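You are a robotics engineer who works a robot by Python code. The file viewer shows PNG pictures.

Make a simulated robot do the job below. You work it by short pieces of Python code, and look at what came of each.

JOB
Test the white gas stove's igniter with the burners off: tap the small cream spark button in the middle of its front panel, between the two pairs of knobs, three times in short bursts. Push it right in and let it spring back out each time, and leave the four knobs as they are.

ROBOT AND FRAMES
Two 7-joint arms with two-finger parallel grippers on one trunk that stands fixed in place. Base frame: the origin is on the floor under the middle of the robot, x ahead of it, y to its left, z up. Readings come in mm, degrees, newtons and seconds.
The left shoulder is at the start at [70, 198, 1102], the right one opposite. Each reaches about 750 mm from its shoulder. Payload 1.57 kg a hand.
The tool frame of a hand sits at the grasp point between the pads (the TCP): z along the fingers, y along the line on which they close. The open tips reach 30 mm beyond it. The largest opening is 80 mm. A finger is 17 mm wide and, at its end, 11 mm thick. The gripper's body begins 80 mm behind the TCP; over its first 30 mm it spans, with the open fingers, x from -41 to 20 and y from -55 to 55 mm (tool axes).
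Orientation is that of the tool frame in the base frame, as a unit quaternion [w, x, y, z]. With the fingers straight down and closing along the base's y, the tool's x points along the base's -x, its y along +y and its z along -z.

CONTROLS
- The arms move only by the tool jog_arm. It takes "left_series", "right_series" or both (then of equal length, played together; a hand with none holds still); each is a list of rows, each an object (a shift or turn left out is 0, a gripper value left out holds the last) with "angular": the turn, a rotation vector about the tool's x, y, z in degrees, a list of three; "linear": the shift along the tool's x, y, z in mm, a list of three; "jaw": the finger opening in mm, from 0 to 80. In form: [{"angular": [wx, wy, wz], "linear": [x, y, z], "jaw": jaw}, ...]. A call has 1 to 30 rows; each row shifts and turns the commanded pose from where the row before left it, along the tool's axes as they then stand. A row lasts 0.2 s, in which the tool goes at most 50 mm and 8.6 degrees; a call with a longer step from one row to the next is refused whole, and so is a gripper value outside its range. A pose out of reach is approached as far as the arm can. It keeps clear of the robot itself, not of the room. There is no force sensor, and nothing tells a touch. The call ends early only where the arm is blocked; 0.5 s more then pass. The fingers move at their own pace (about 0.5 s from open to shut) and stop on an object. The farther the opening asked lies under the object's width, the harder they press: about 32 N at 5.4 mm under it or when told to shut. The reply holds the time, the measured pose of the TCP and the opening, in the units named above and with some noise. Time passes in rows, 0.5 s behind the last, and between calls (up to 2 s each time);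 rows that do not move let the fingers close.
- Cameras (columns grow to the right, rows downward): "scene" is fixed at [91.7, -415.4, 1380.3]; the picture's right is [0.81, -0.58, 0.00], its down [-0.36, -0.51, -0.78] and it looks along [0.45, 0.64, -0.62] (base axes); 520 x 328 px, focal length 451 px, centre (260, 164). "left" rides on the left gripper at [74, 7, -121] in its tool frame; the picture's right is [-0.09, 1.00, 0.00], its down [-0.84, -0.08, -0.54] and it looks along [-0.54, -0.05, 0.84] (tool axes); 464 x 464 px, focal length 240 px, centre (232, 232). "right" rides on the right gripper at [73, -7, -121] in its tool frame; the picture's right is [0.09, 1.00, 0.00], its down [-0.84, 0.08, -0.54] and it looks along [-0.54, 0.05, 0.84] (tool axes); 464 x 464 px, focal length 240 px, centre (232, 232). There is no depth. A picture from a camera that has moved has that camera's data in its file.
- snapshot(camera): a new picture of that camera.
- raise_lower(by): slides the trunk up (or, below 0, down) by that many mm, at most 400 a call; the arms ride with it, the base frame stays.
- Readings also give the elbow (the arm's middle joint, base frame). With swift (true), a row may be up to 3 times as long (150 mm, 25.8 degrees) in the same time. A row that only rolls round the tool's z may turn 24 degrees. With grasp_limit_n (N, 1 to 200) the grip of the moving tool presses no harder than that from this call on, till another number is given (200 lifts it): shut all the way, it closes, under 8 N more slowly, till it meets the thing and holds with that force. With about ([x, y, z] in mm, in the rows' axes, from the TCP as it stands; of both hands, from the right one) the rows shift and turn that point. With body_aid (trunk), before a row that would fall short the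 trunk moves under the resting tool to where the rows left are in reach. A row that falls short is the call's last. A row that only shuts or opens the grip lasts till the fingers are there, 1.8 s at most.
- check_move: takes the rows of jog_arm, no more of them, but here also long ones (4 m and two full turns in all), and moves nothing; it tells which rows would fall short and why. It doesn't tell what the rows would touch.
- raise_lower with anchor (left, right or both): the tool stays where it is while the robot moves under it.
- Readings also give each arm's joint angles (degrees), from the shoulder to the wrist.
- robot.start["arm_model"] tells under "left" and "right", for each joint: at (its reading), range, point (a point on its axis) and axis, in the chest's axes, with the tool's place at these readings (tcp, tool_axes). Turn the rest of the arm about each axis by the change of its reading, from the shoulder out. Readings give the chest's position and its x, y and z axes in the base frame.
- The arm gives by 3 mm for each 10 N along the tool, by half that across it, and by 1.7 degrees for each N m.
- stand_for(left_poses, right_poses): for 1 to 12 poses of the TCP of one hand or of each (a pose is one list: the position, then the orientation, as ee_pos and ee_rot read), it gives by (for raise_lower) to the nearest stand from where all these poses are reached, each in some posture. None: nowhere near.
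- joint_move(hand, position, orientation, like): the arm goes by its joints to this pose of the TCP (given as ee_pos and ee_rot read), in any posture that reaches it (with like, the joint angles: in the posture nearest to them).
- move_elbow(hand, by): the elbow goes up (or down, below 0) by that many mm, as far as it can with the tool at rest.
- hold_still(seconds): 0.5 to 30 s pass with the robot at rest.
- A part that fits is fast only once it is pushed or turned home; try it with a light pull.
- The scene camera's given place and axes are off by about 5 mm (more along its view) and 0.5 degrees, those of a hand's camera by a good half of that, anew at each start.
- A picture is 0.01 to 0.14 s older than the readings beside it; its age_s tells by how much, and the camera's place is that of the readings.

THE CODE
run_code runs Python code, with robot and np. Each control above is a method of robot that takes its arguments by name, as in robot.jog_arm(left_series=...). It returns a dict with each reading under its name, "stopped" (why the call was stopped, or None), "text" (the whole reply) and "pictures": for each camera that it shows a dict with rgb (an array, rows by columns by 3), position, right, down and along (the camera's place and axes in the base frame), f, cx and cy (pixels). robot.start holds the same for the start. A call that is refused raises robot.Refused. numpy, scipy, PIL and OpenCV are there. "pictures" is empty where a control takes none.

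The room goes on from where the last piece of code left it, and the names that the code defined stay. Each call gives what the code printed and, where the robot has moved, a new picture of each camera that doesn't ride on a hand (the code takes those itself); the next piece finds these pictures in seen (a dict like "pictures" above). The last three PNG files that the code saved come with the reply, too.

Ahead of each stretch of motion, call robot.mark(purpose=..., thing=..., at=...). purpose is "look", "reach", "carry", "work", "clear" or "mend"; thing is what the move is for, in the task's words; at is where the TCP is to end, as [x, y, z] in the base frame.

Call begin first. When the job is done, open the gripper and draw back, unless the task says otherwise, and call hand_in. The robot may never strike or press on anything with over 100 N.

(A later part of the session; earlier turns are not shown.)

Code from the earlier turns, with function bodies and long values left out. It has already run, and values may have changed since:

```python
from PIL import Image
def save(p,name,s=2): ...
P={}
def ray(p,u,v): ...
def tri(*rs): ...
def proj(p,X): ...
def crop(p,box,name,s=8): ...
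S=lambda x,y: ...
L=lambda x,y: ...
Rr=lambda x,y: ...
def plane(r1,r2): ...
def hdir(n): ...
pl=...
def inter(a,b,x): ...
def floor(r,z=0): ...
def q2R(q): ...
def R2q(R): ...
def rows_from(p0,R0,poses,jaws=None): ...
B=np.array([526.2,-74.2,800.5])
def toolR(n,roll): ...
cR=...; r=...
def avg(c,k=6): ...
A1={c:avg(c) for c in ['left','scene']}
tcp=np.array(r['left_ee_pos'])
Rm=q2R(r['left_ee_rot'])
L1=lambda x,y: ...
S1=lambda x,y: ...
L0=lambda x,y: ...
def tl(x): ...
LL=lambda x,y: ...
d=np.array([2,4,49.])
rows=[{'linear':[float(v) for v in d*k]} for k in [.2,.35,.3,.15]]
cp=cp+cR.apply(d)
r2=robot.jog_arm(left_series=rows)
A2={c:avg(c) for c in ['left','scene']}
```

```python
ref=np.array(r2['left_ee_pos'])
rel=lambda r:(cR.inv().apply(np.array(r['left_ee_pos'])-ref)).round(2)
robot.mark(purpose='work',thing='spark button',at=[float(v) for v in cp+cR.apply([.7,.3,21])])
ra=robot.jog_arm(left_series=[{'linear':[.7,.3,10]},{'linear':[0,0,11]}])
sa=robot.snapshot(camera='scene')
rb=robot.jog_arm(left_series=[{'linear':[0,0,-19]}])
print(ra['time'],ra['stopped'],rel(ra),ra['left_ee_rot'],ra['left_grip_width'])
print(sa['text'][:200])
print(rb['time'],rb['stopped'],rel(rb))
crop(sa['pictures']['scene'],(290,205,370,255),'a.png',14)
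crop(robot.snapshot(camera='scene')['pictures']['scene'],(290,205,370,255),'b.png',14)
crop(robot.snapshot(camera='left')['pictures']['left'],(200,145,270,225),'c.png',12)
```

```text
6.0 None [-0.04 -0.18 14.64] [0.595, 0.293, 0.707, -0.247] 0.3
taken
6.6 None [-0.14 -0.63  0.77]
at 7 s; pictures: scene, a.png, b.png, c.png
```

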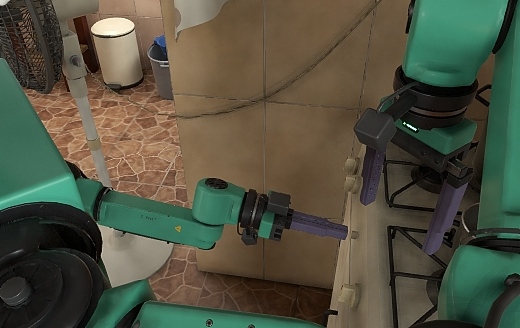

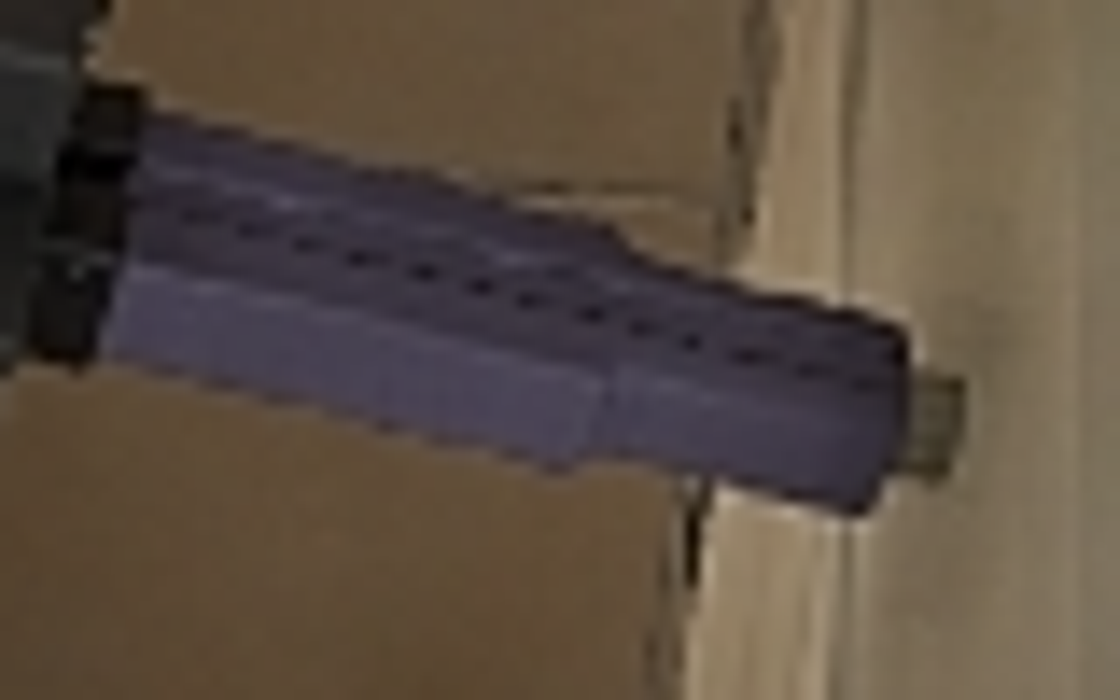

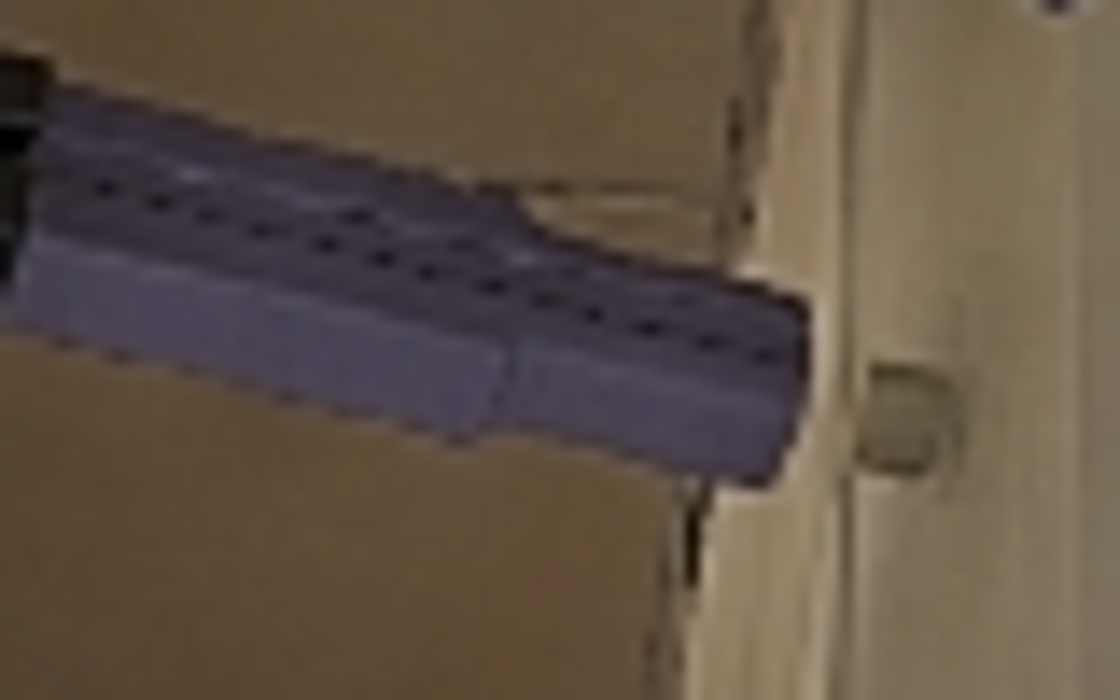

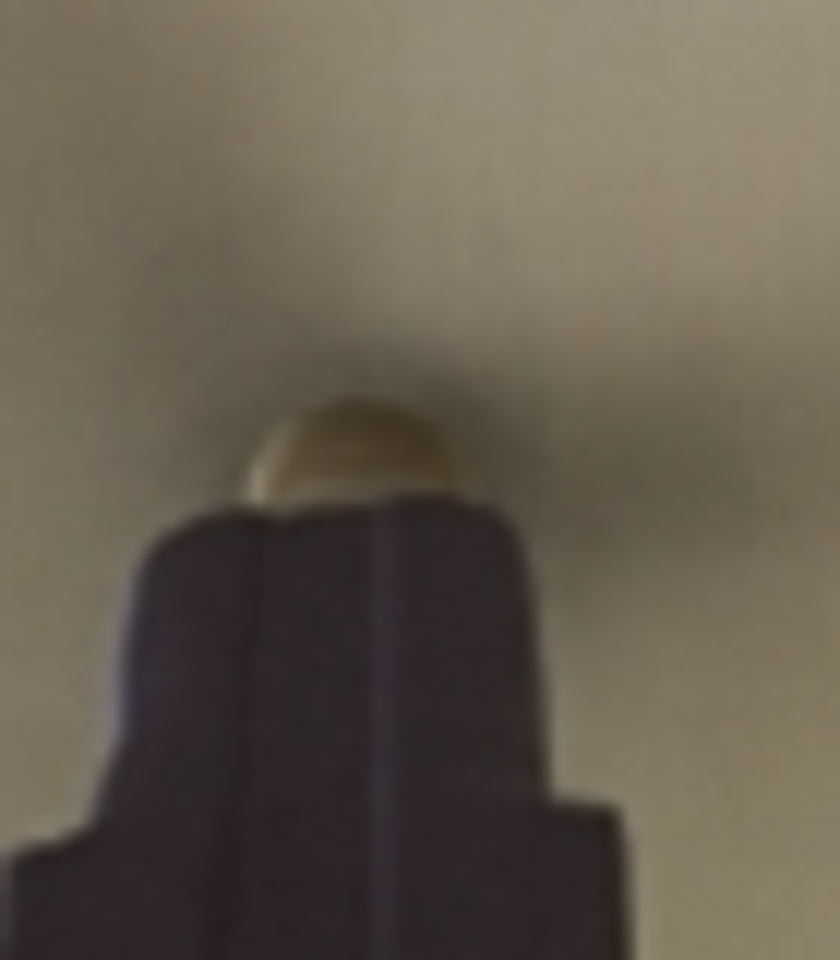

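```python
robot.mark(purpose='work',thing='spark button',at=[float(v) for v in cp+cR.apply([.7,.3,23])])
rc=robot.jog_arm(left_series=[{'linear':[0,0,10]},{'linear':[0,0,11]}])
sc=robot.snapshot(camera='scene')
rd=robot.jog_arm(left_series=[{'linear':[0,0,-21]}])
sd=robot.snapshot(camera='scene')
for x in (rc,rd): print(x['time'],x['stopped'],rel(x))
ims=[sa,sc,sd]
if rc['stopped'] is None and abs(rel(rc)[2]-14.64)<0.8:
    re_=robot.jog_arm(left_series=[{'linear':[0,0,10]},{'linear':[0,0,11]}])
    se=robot.snapshot(camera='scene')
    rf=robot.jog_arm(left_series=[{'linear':[0,0,-21]}])
    sf=robot.snapshot(camera='scene')
    for x in (re_,rf): print(x['time'],x['stopped'],rel(x))
    ims+=[se,sf]
im=Image.fromarray(np.hstack([s_['pictures']['scene']['rgb'][218:250,335:365] for s_ in ims]))
im.resize((im.width*10,im.height*10),Image.BICUBIC).save('a.png')
```

```text
7.5 None [ 0.41 -1.11 13.22]
8.2 None [-0.97 -2.19  0.35]
at 8 s; pictures: scene, a.png
```

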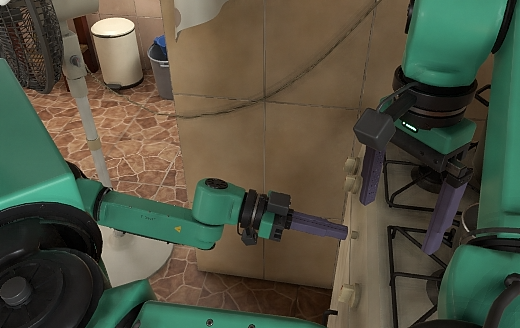

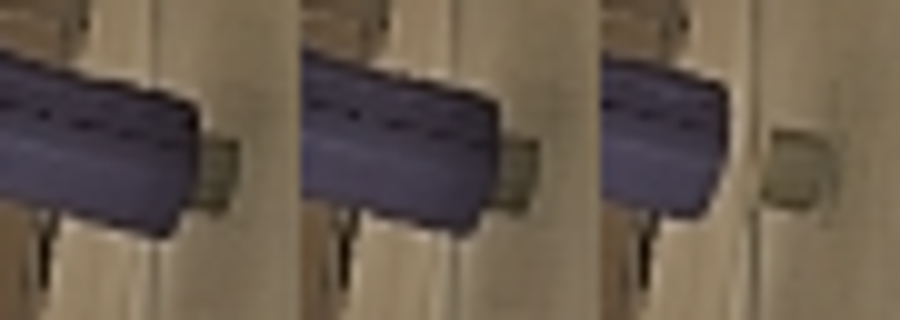

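```python
import cv2
def tipx(rgb):
    a=rgb.astype(float);out=[]
    for v in range(229,241):
        row=a[v,340:362]; f=row[:,1]-row[:,2]   # yellow minus blue
        g=row[:,1]
        out.append(g)
    return np.array(out)
ims={'pre':A2['scene']['rgb'],'in1':sa['pictures']['scene']['rgb'],'in2':sc['pictures']['scene']['rgb'],'out2':sd['pictures']['scene']['rgb']}
np.set_printoptions(linewidth=200)
for k,v in ims.items():
    print(k);print(v[[230,231,235,238,239],344:361,1])
def shift(a,b,box):
    x0,y0,x1,y1=box;A=a.astype(np.float32);Bm=b.astype(np.float32);best=None
    for dx in np.arange(-2,2.01,.05):
        for dy in np.arange(-2,2.01,.1):
            w=cv2.getRectSubPix(Bm,(x1-x0,y1-y0),((x0+x1-1)/2+dx,(y0+y1-1)/2+dy))
            T=A[y0:y1,x0:x1];e=((w-w.mean((0,1))-T+T.mean((0,1)))**2).mean()
            if best is None or e<best[0]:best=(e,round(dx,2),round(dy,2))
    return best
print('hand',shift(ims['in1'],ims['in2'],(270,208,305,235)),'tip',shift(ims['in1'],ims['in2'],(350,228,356,241)))
print('button out',shift(ims['pre'],ims['out2'],(351,229,360,241)))
```

```text
pre
[[ 39  24  67 147 139 134  89 124 112 121 124 124 114 105 108 105 103]
 [ 55  48  84 148 137 134  84 130  60  62  60  72  86  94  96  96 105]
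 [ 54  85 143 136 128 124 128 108  90  90  89  89  87  86  80  98 106]
 [103 131 132 135 130 121 103 100  81  62  62  57  83  97  89 104 105]
 [136 126 130 135 131 118  78 140 135 130 102 101 112  96 100 104 103]]
in1
[[ 36  40  49  47  46  47  42  41  41  26  13 128 104  98  96  92  92]
 [ 53  49  45  32  36  38  43  43  42  40  30  79  78  91  91  95  92]
 [ 60  59  60  59  60  57  54  49  49  44  38  71  70  65  60 104  99]
 [ 59  58  56  56  54  51  48  49  46  35  52  50  47  47 107 101 102]
 [ 49  52  54  57  51  48  49  46  39  99 101  92  67  82 102 100 103]]
in2
[[ 31  38  42  49  48  45  44  41  40  38  30 107 102  98  96  92  92]
 [ 57  54  53  48  34  35  37  42  44  40  31  75  80  91  90  94  93]
 [ 61  62  61  60  58  58  53  50  48  45  40  72  70  65  63 104 100]
 [ 60  60  57  57  54  50  49  48  44  36  51  50  46  48 106  99 102]
 [ 47  49  50  53  52  49  48  47  37  99 101  93  69  80 102  99 103]]
out2
[[ 39  43  47  35 152 138  90 125 112 120 125 123 116 108 102 106 104]
 [ 52  51  45  30 151 134  85 127  61  61  60  72  86  95  98  95 107]
 [ 61  58  50 120 132 120 119  93  92  89  87  87  86  85  80  99 107]
 [ 53  41 141 138 129 114 106 100  79  60  60  56  81  99  91 105 104]
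 [ 42  91 139 134 130 110  79 139 136 132 104  99 114  97 102 104 105]]
hand (np.float32(11.982473), np.float64(0.1), np.float64(-0.1)) tip (np.float32(27.36295), np.float64(0.0), np.float64(-0.1))
button out (np.float32(8.821931), np.float64(0.0), np.float64(0.0))
at 8 s; pictures: none, as the robot has not moved
```

```python
robot.mark(purpose='work',thing='spark button',at=[float(v) for v in cp+cR.apply([.7,.3,22])])
re_=robot.jog_arm(left_series=[{'linear':[0,0,10]},{'linear':[0,0,10]}])
se=robot.snapshot(camera='scene')
robot.mark(purpose='clear',thing='spark button',at=[float(v) for v in cp+cR.apply([.7,.3,22-130])])
rf=robot.jog_arm(left_series=[{'linear':[0,0,-20]},{'linear':[0,0,-30]},{'linear':[0,0,-35],'jaw':30},{'linear':[0,0,-30],'jaw':60},{'linear':[0,0,-15],'jaw':80}])
for x in (re_,rf): print(x['time'],x['stopped'],rel(x),x['left_grip_width'])
F={c:robot.snapshot(camera=c)['pictures'][c] for c in ['scene','left','right']}
print('tip vs tap 1',shift(ims['in1'],se['pictures']['scene']['rgb'],(350,228,356,241)))
print('button vs start',shift(P['scene']['rgb'],F['scene']['rgb'],(351,229,360,241)))
im=Image.fromarray(np.hstack([x[145:320,325:375] for x in [P['scene']['rgb'],se['pictures']['scene']['rgb'],F['scene']['rgb']]]))
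im.resize((im.width*6,im.height*6),Image.BICUBIC).save('a.png')
save(F['left'],'left.png',2);save(F['right'],'right.png',2)
```

```text
9.0 None [ 0.89 -0.75 13.95] 0.3
10.4 None [   1.97   -1.73 -107.35] 80.1
tip vs tap 1 (np.float32(14.121401), np.float64(0.0), np.float64(0.1))
button vs start (np.float32(20.94736), np.float64(0.0), np.float64(0.0))
at 10 s; pictures: scene, a.png, left.png, right.png
```

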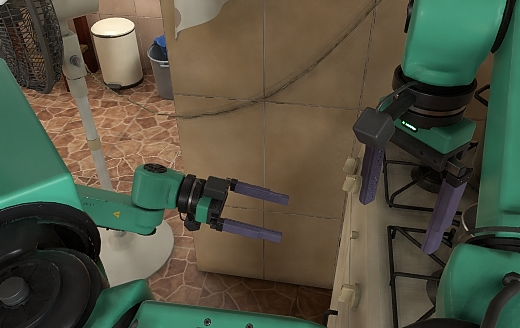

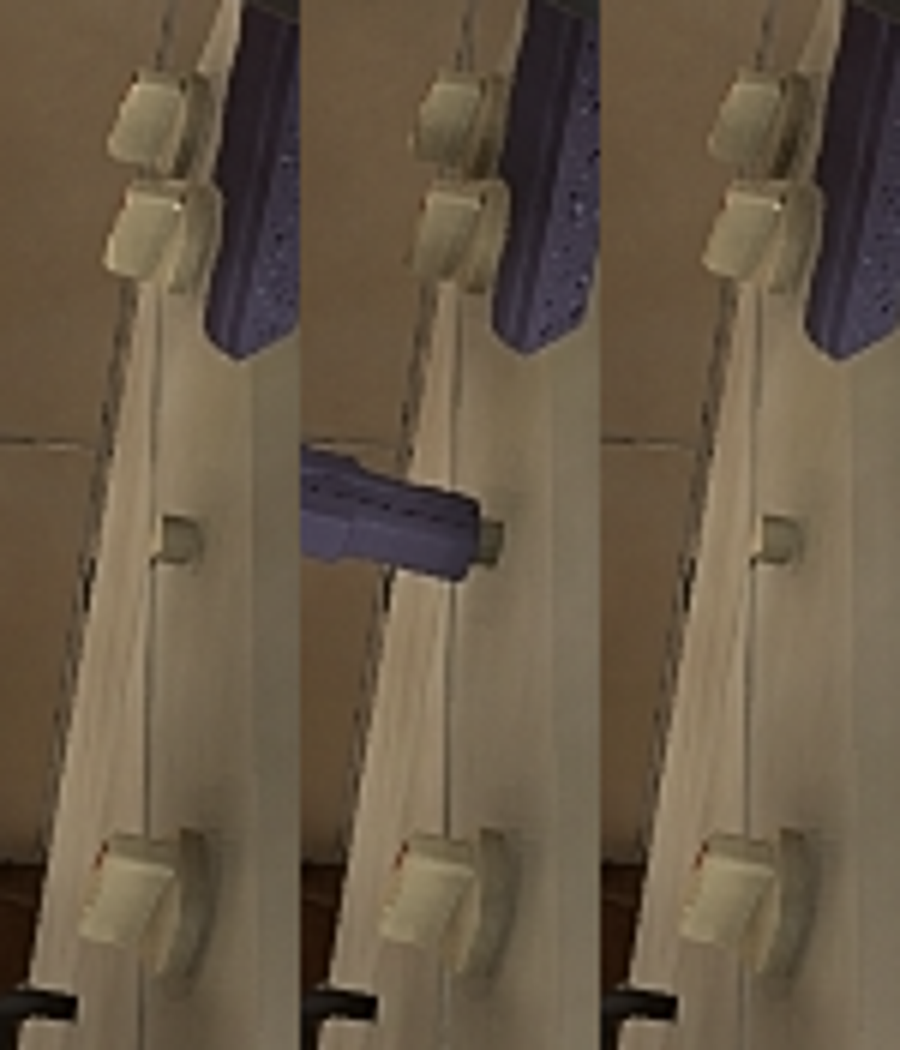

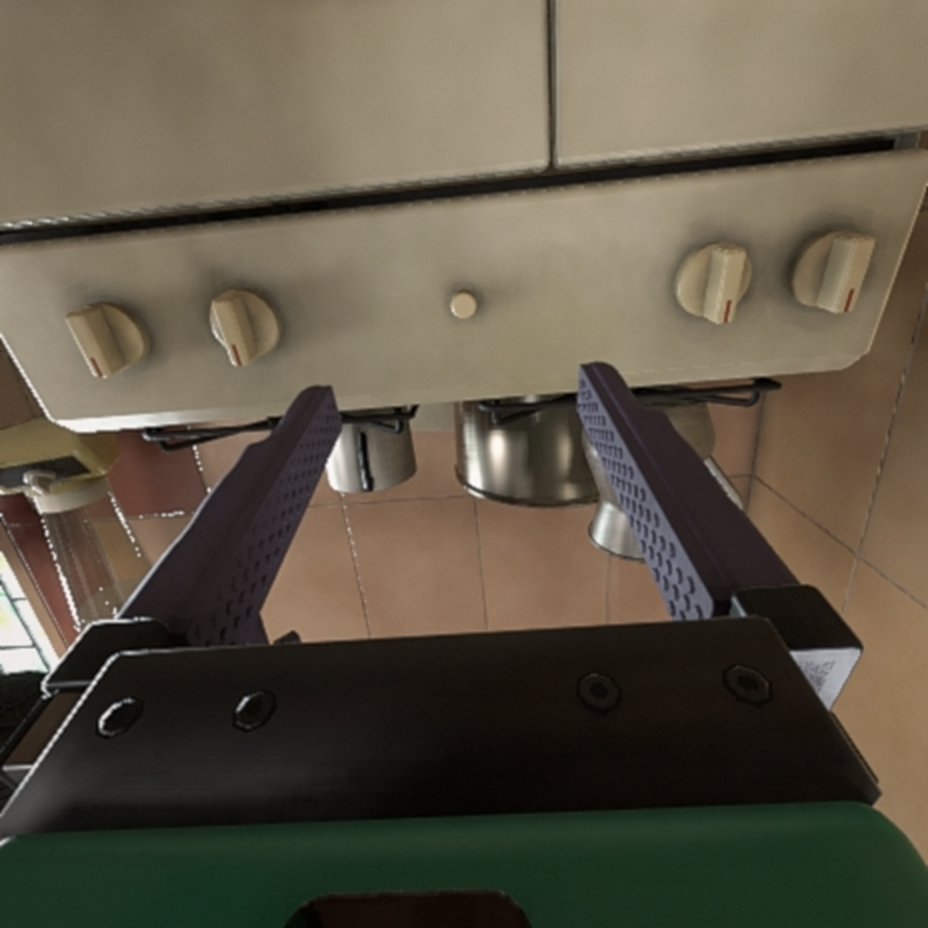

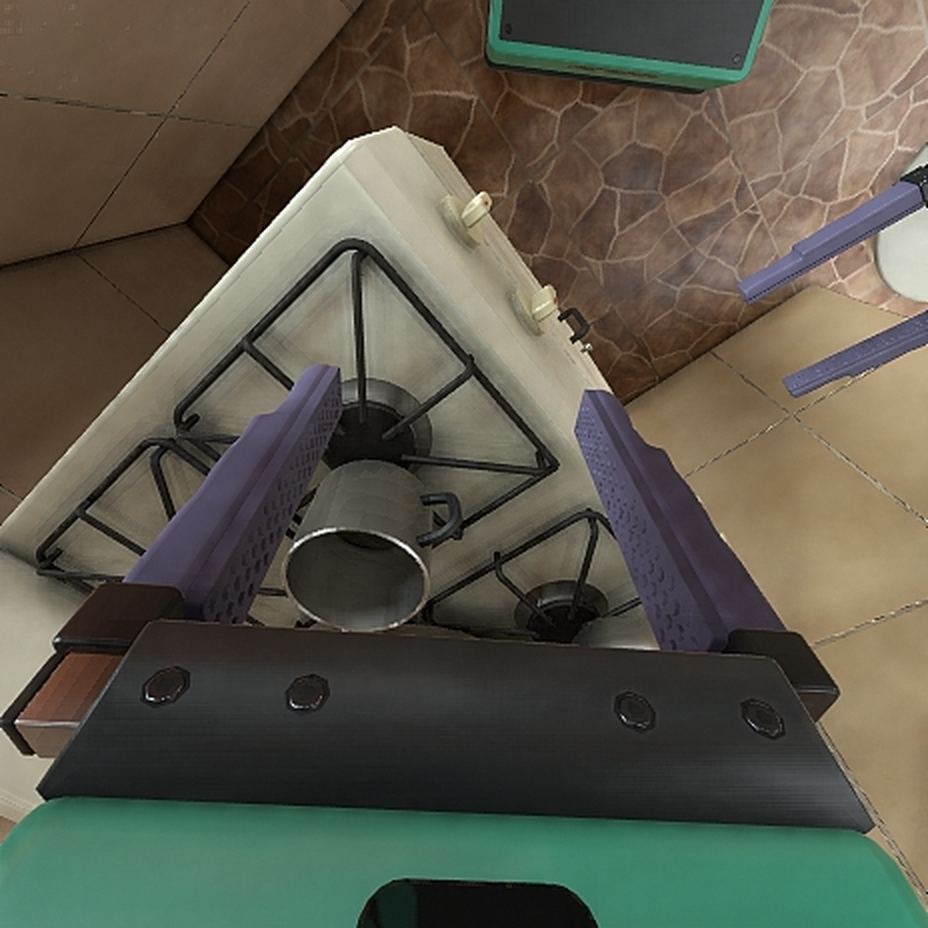

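Request:
hand_in()

```text
Handed in.
```

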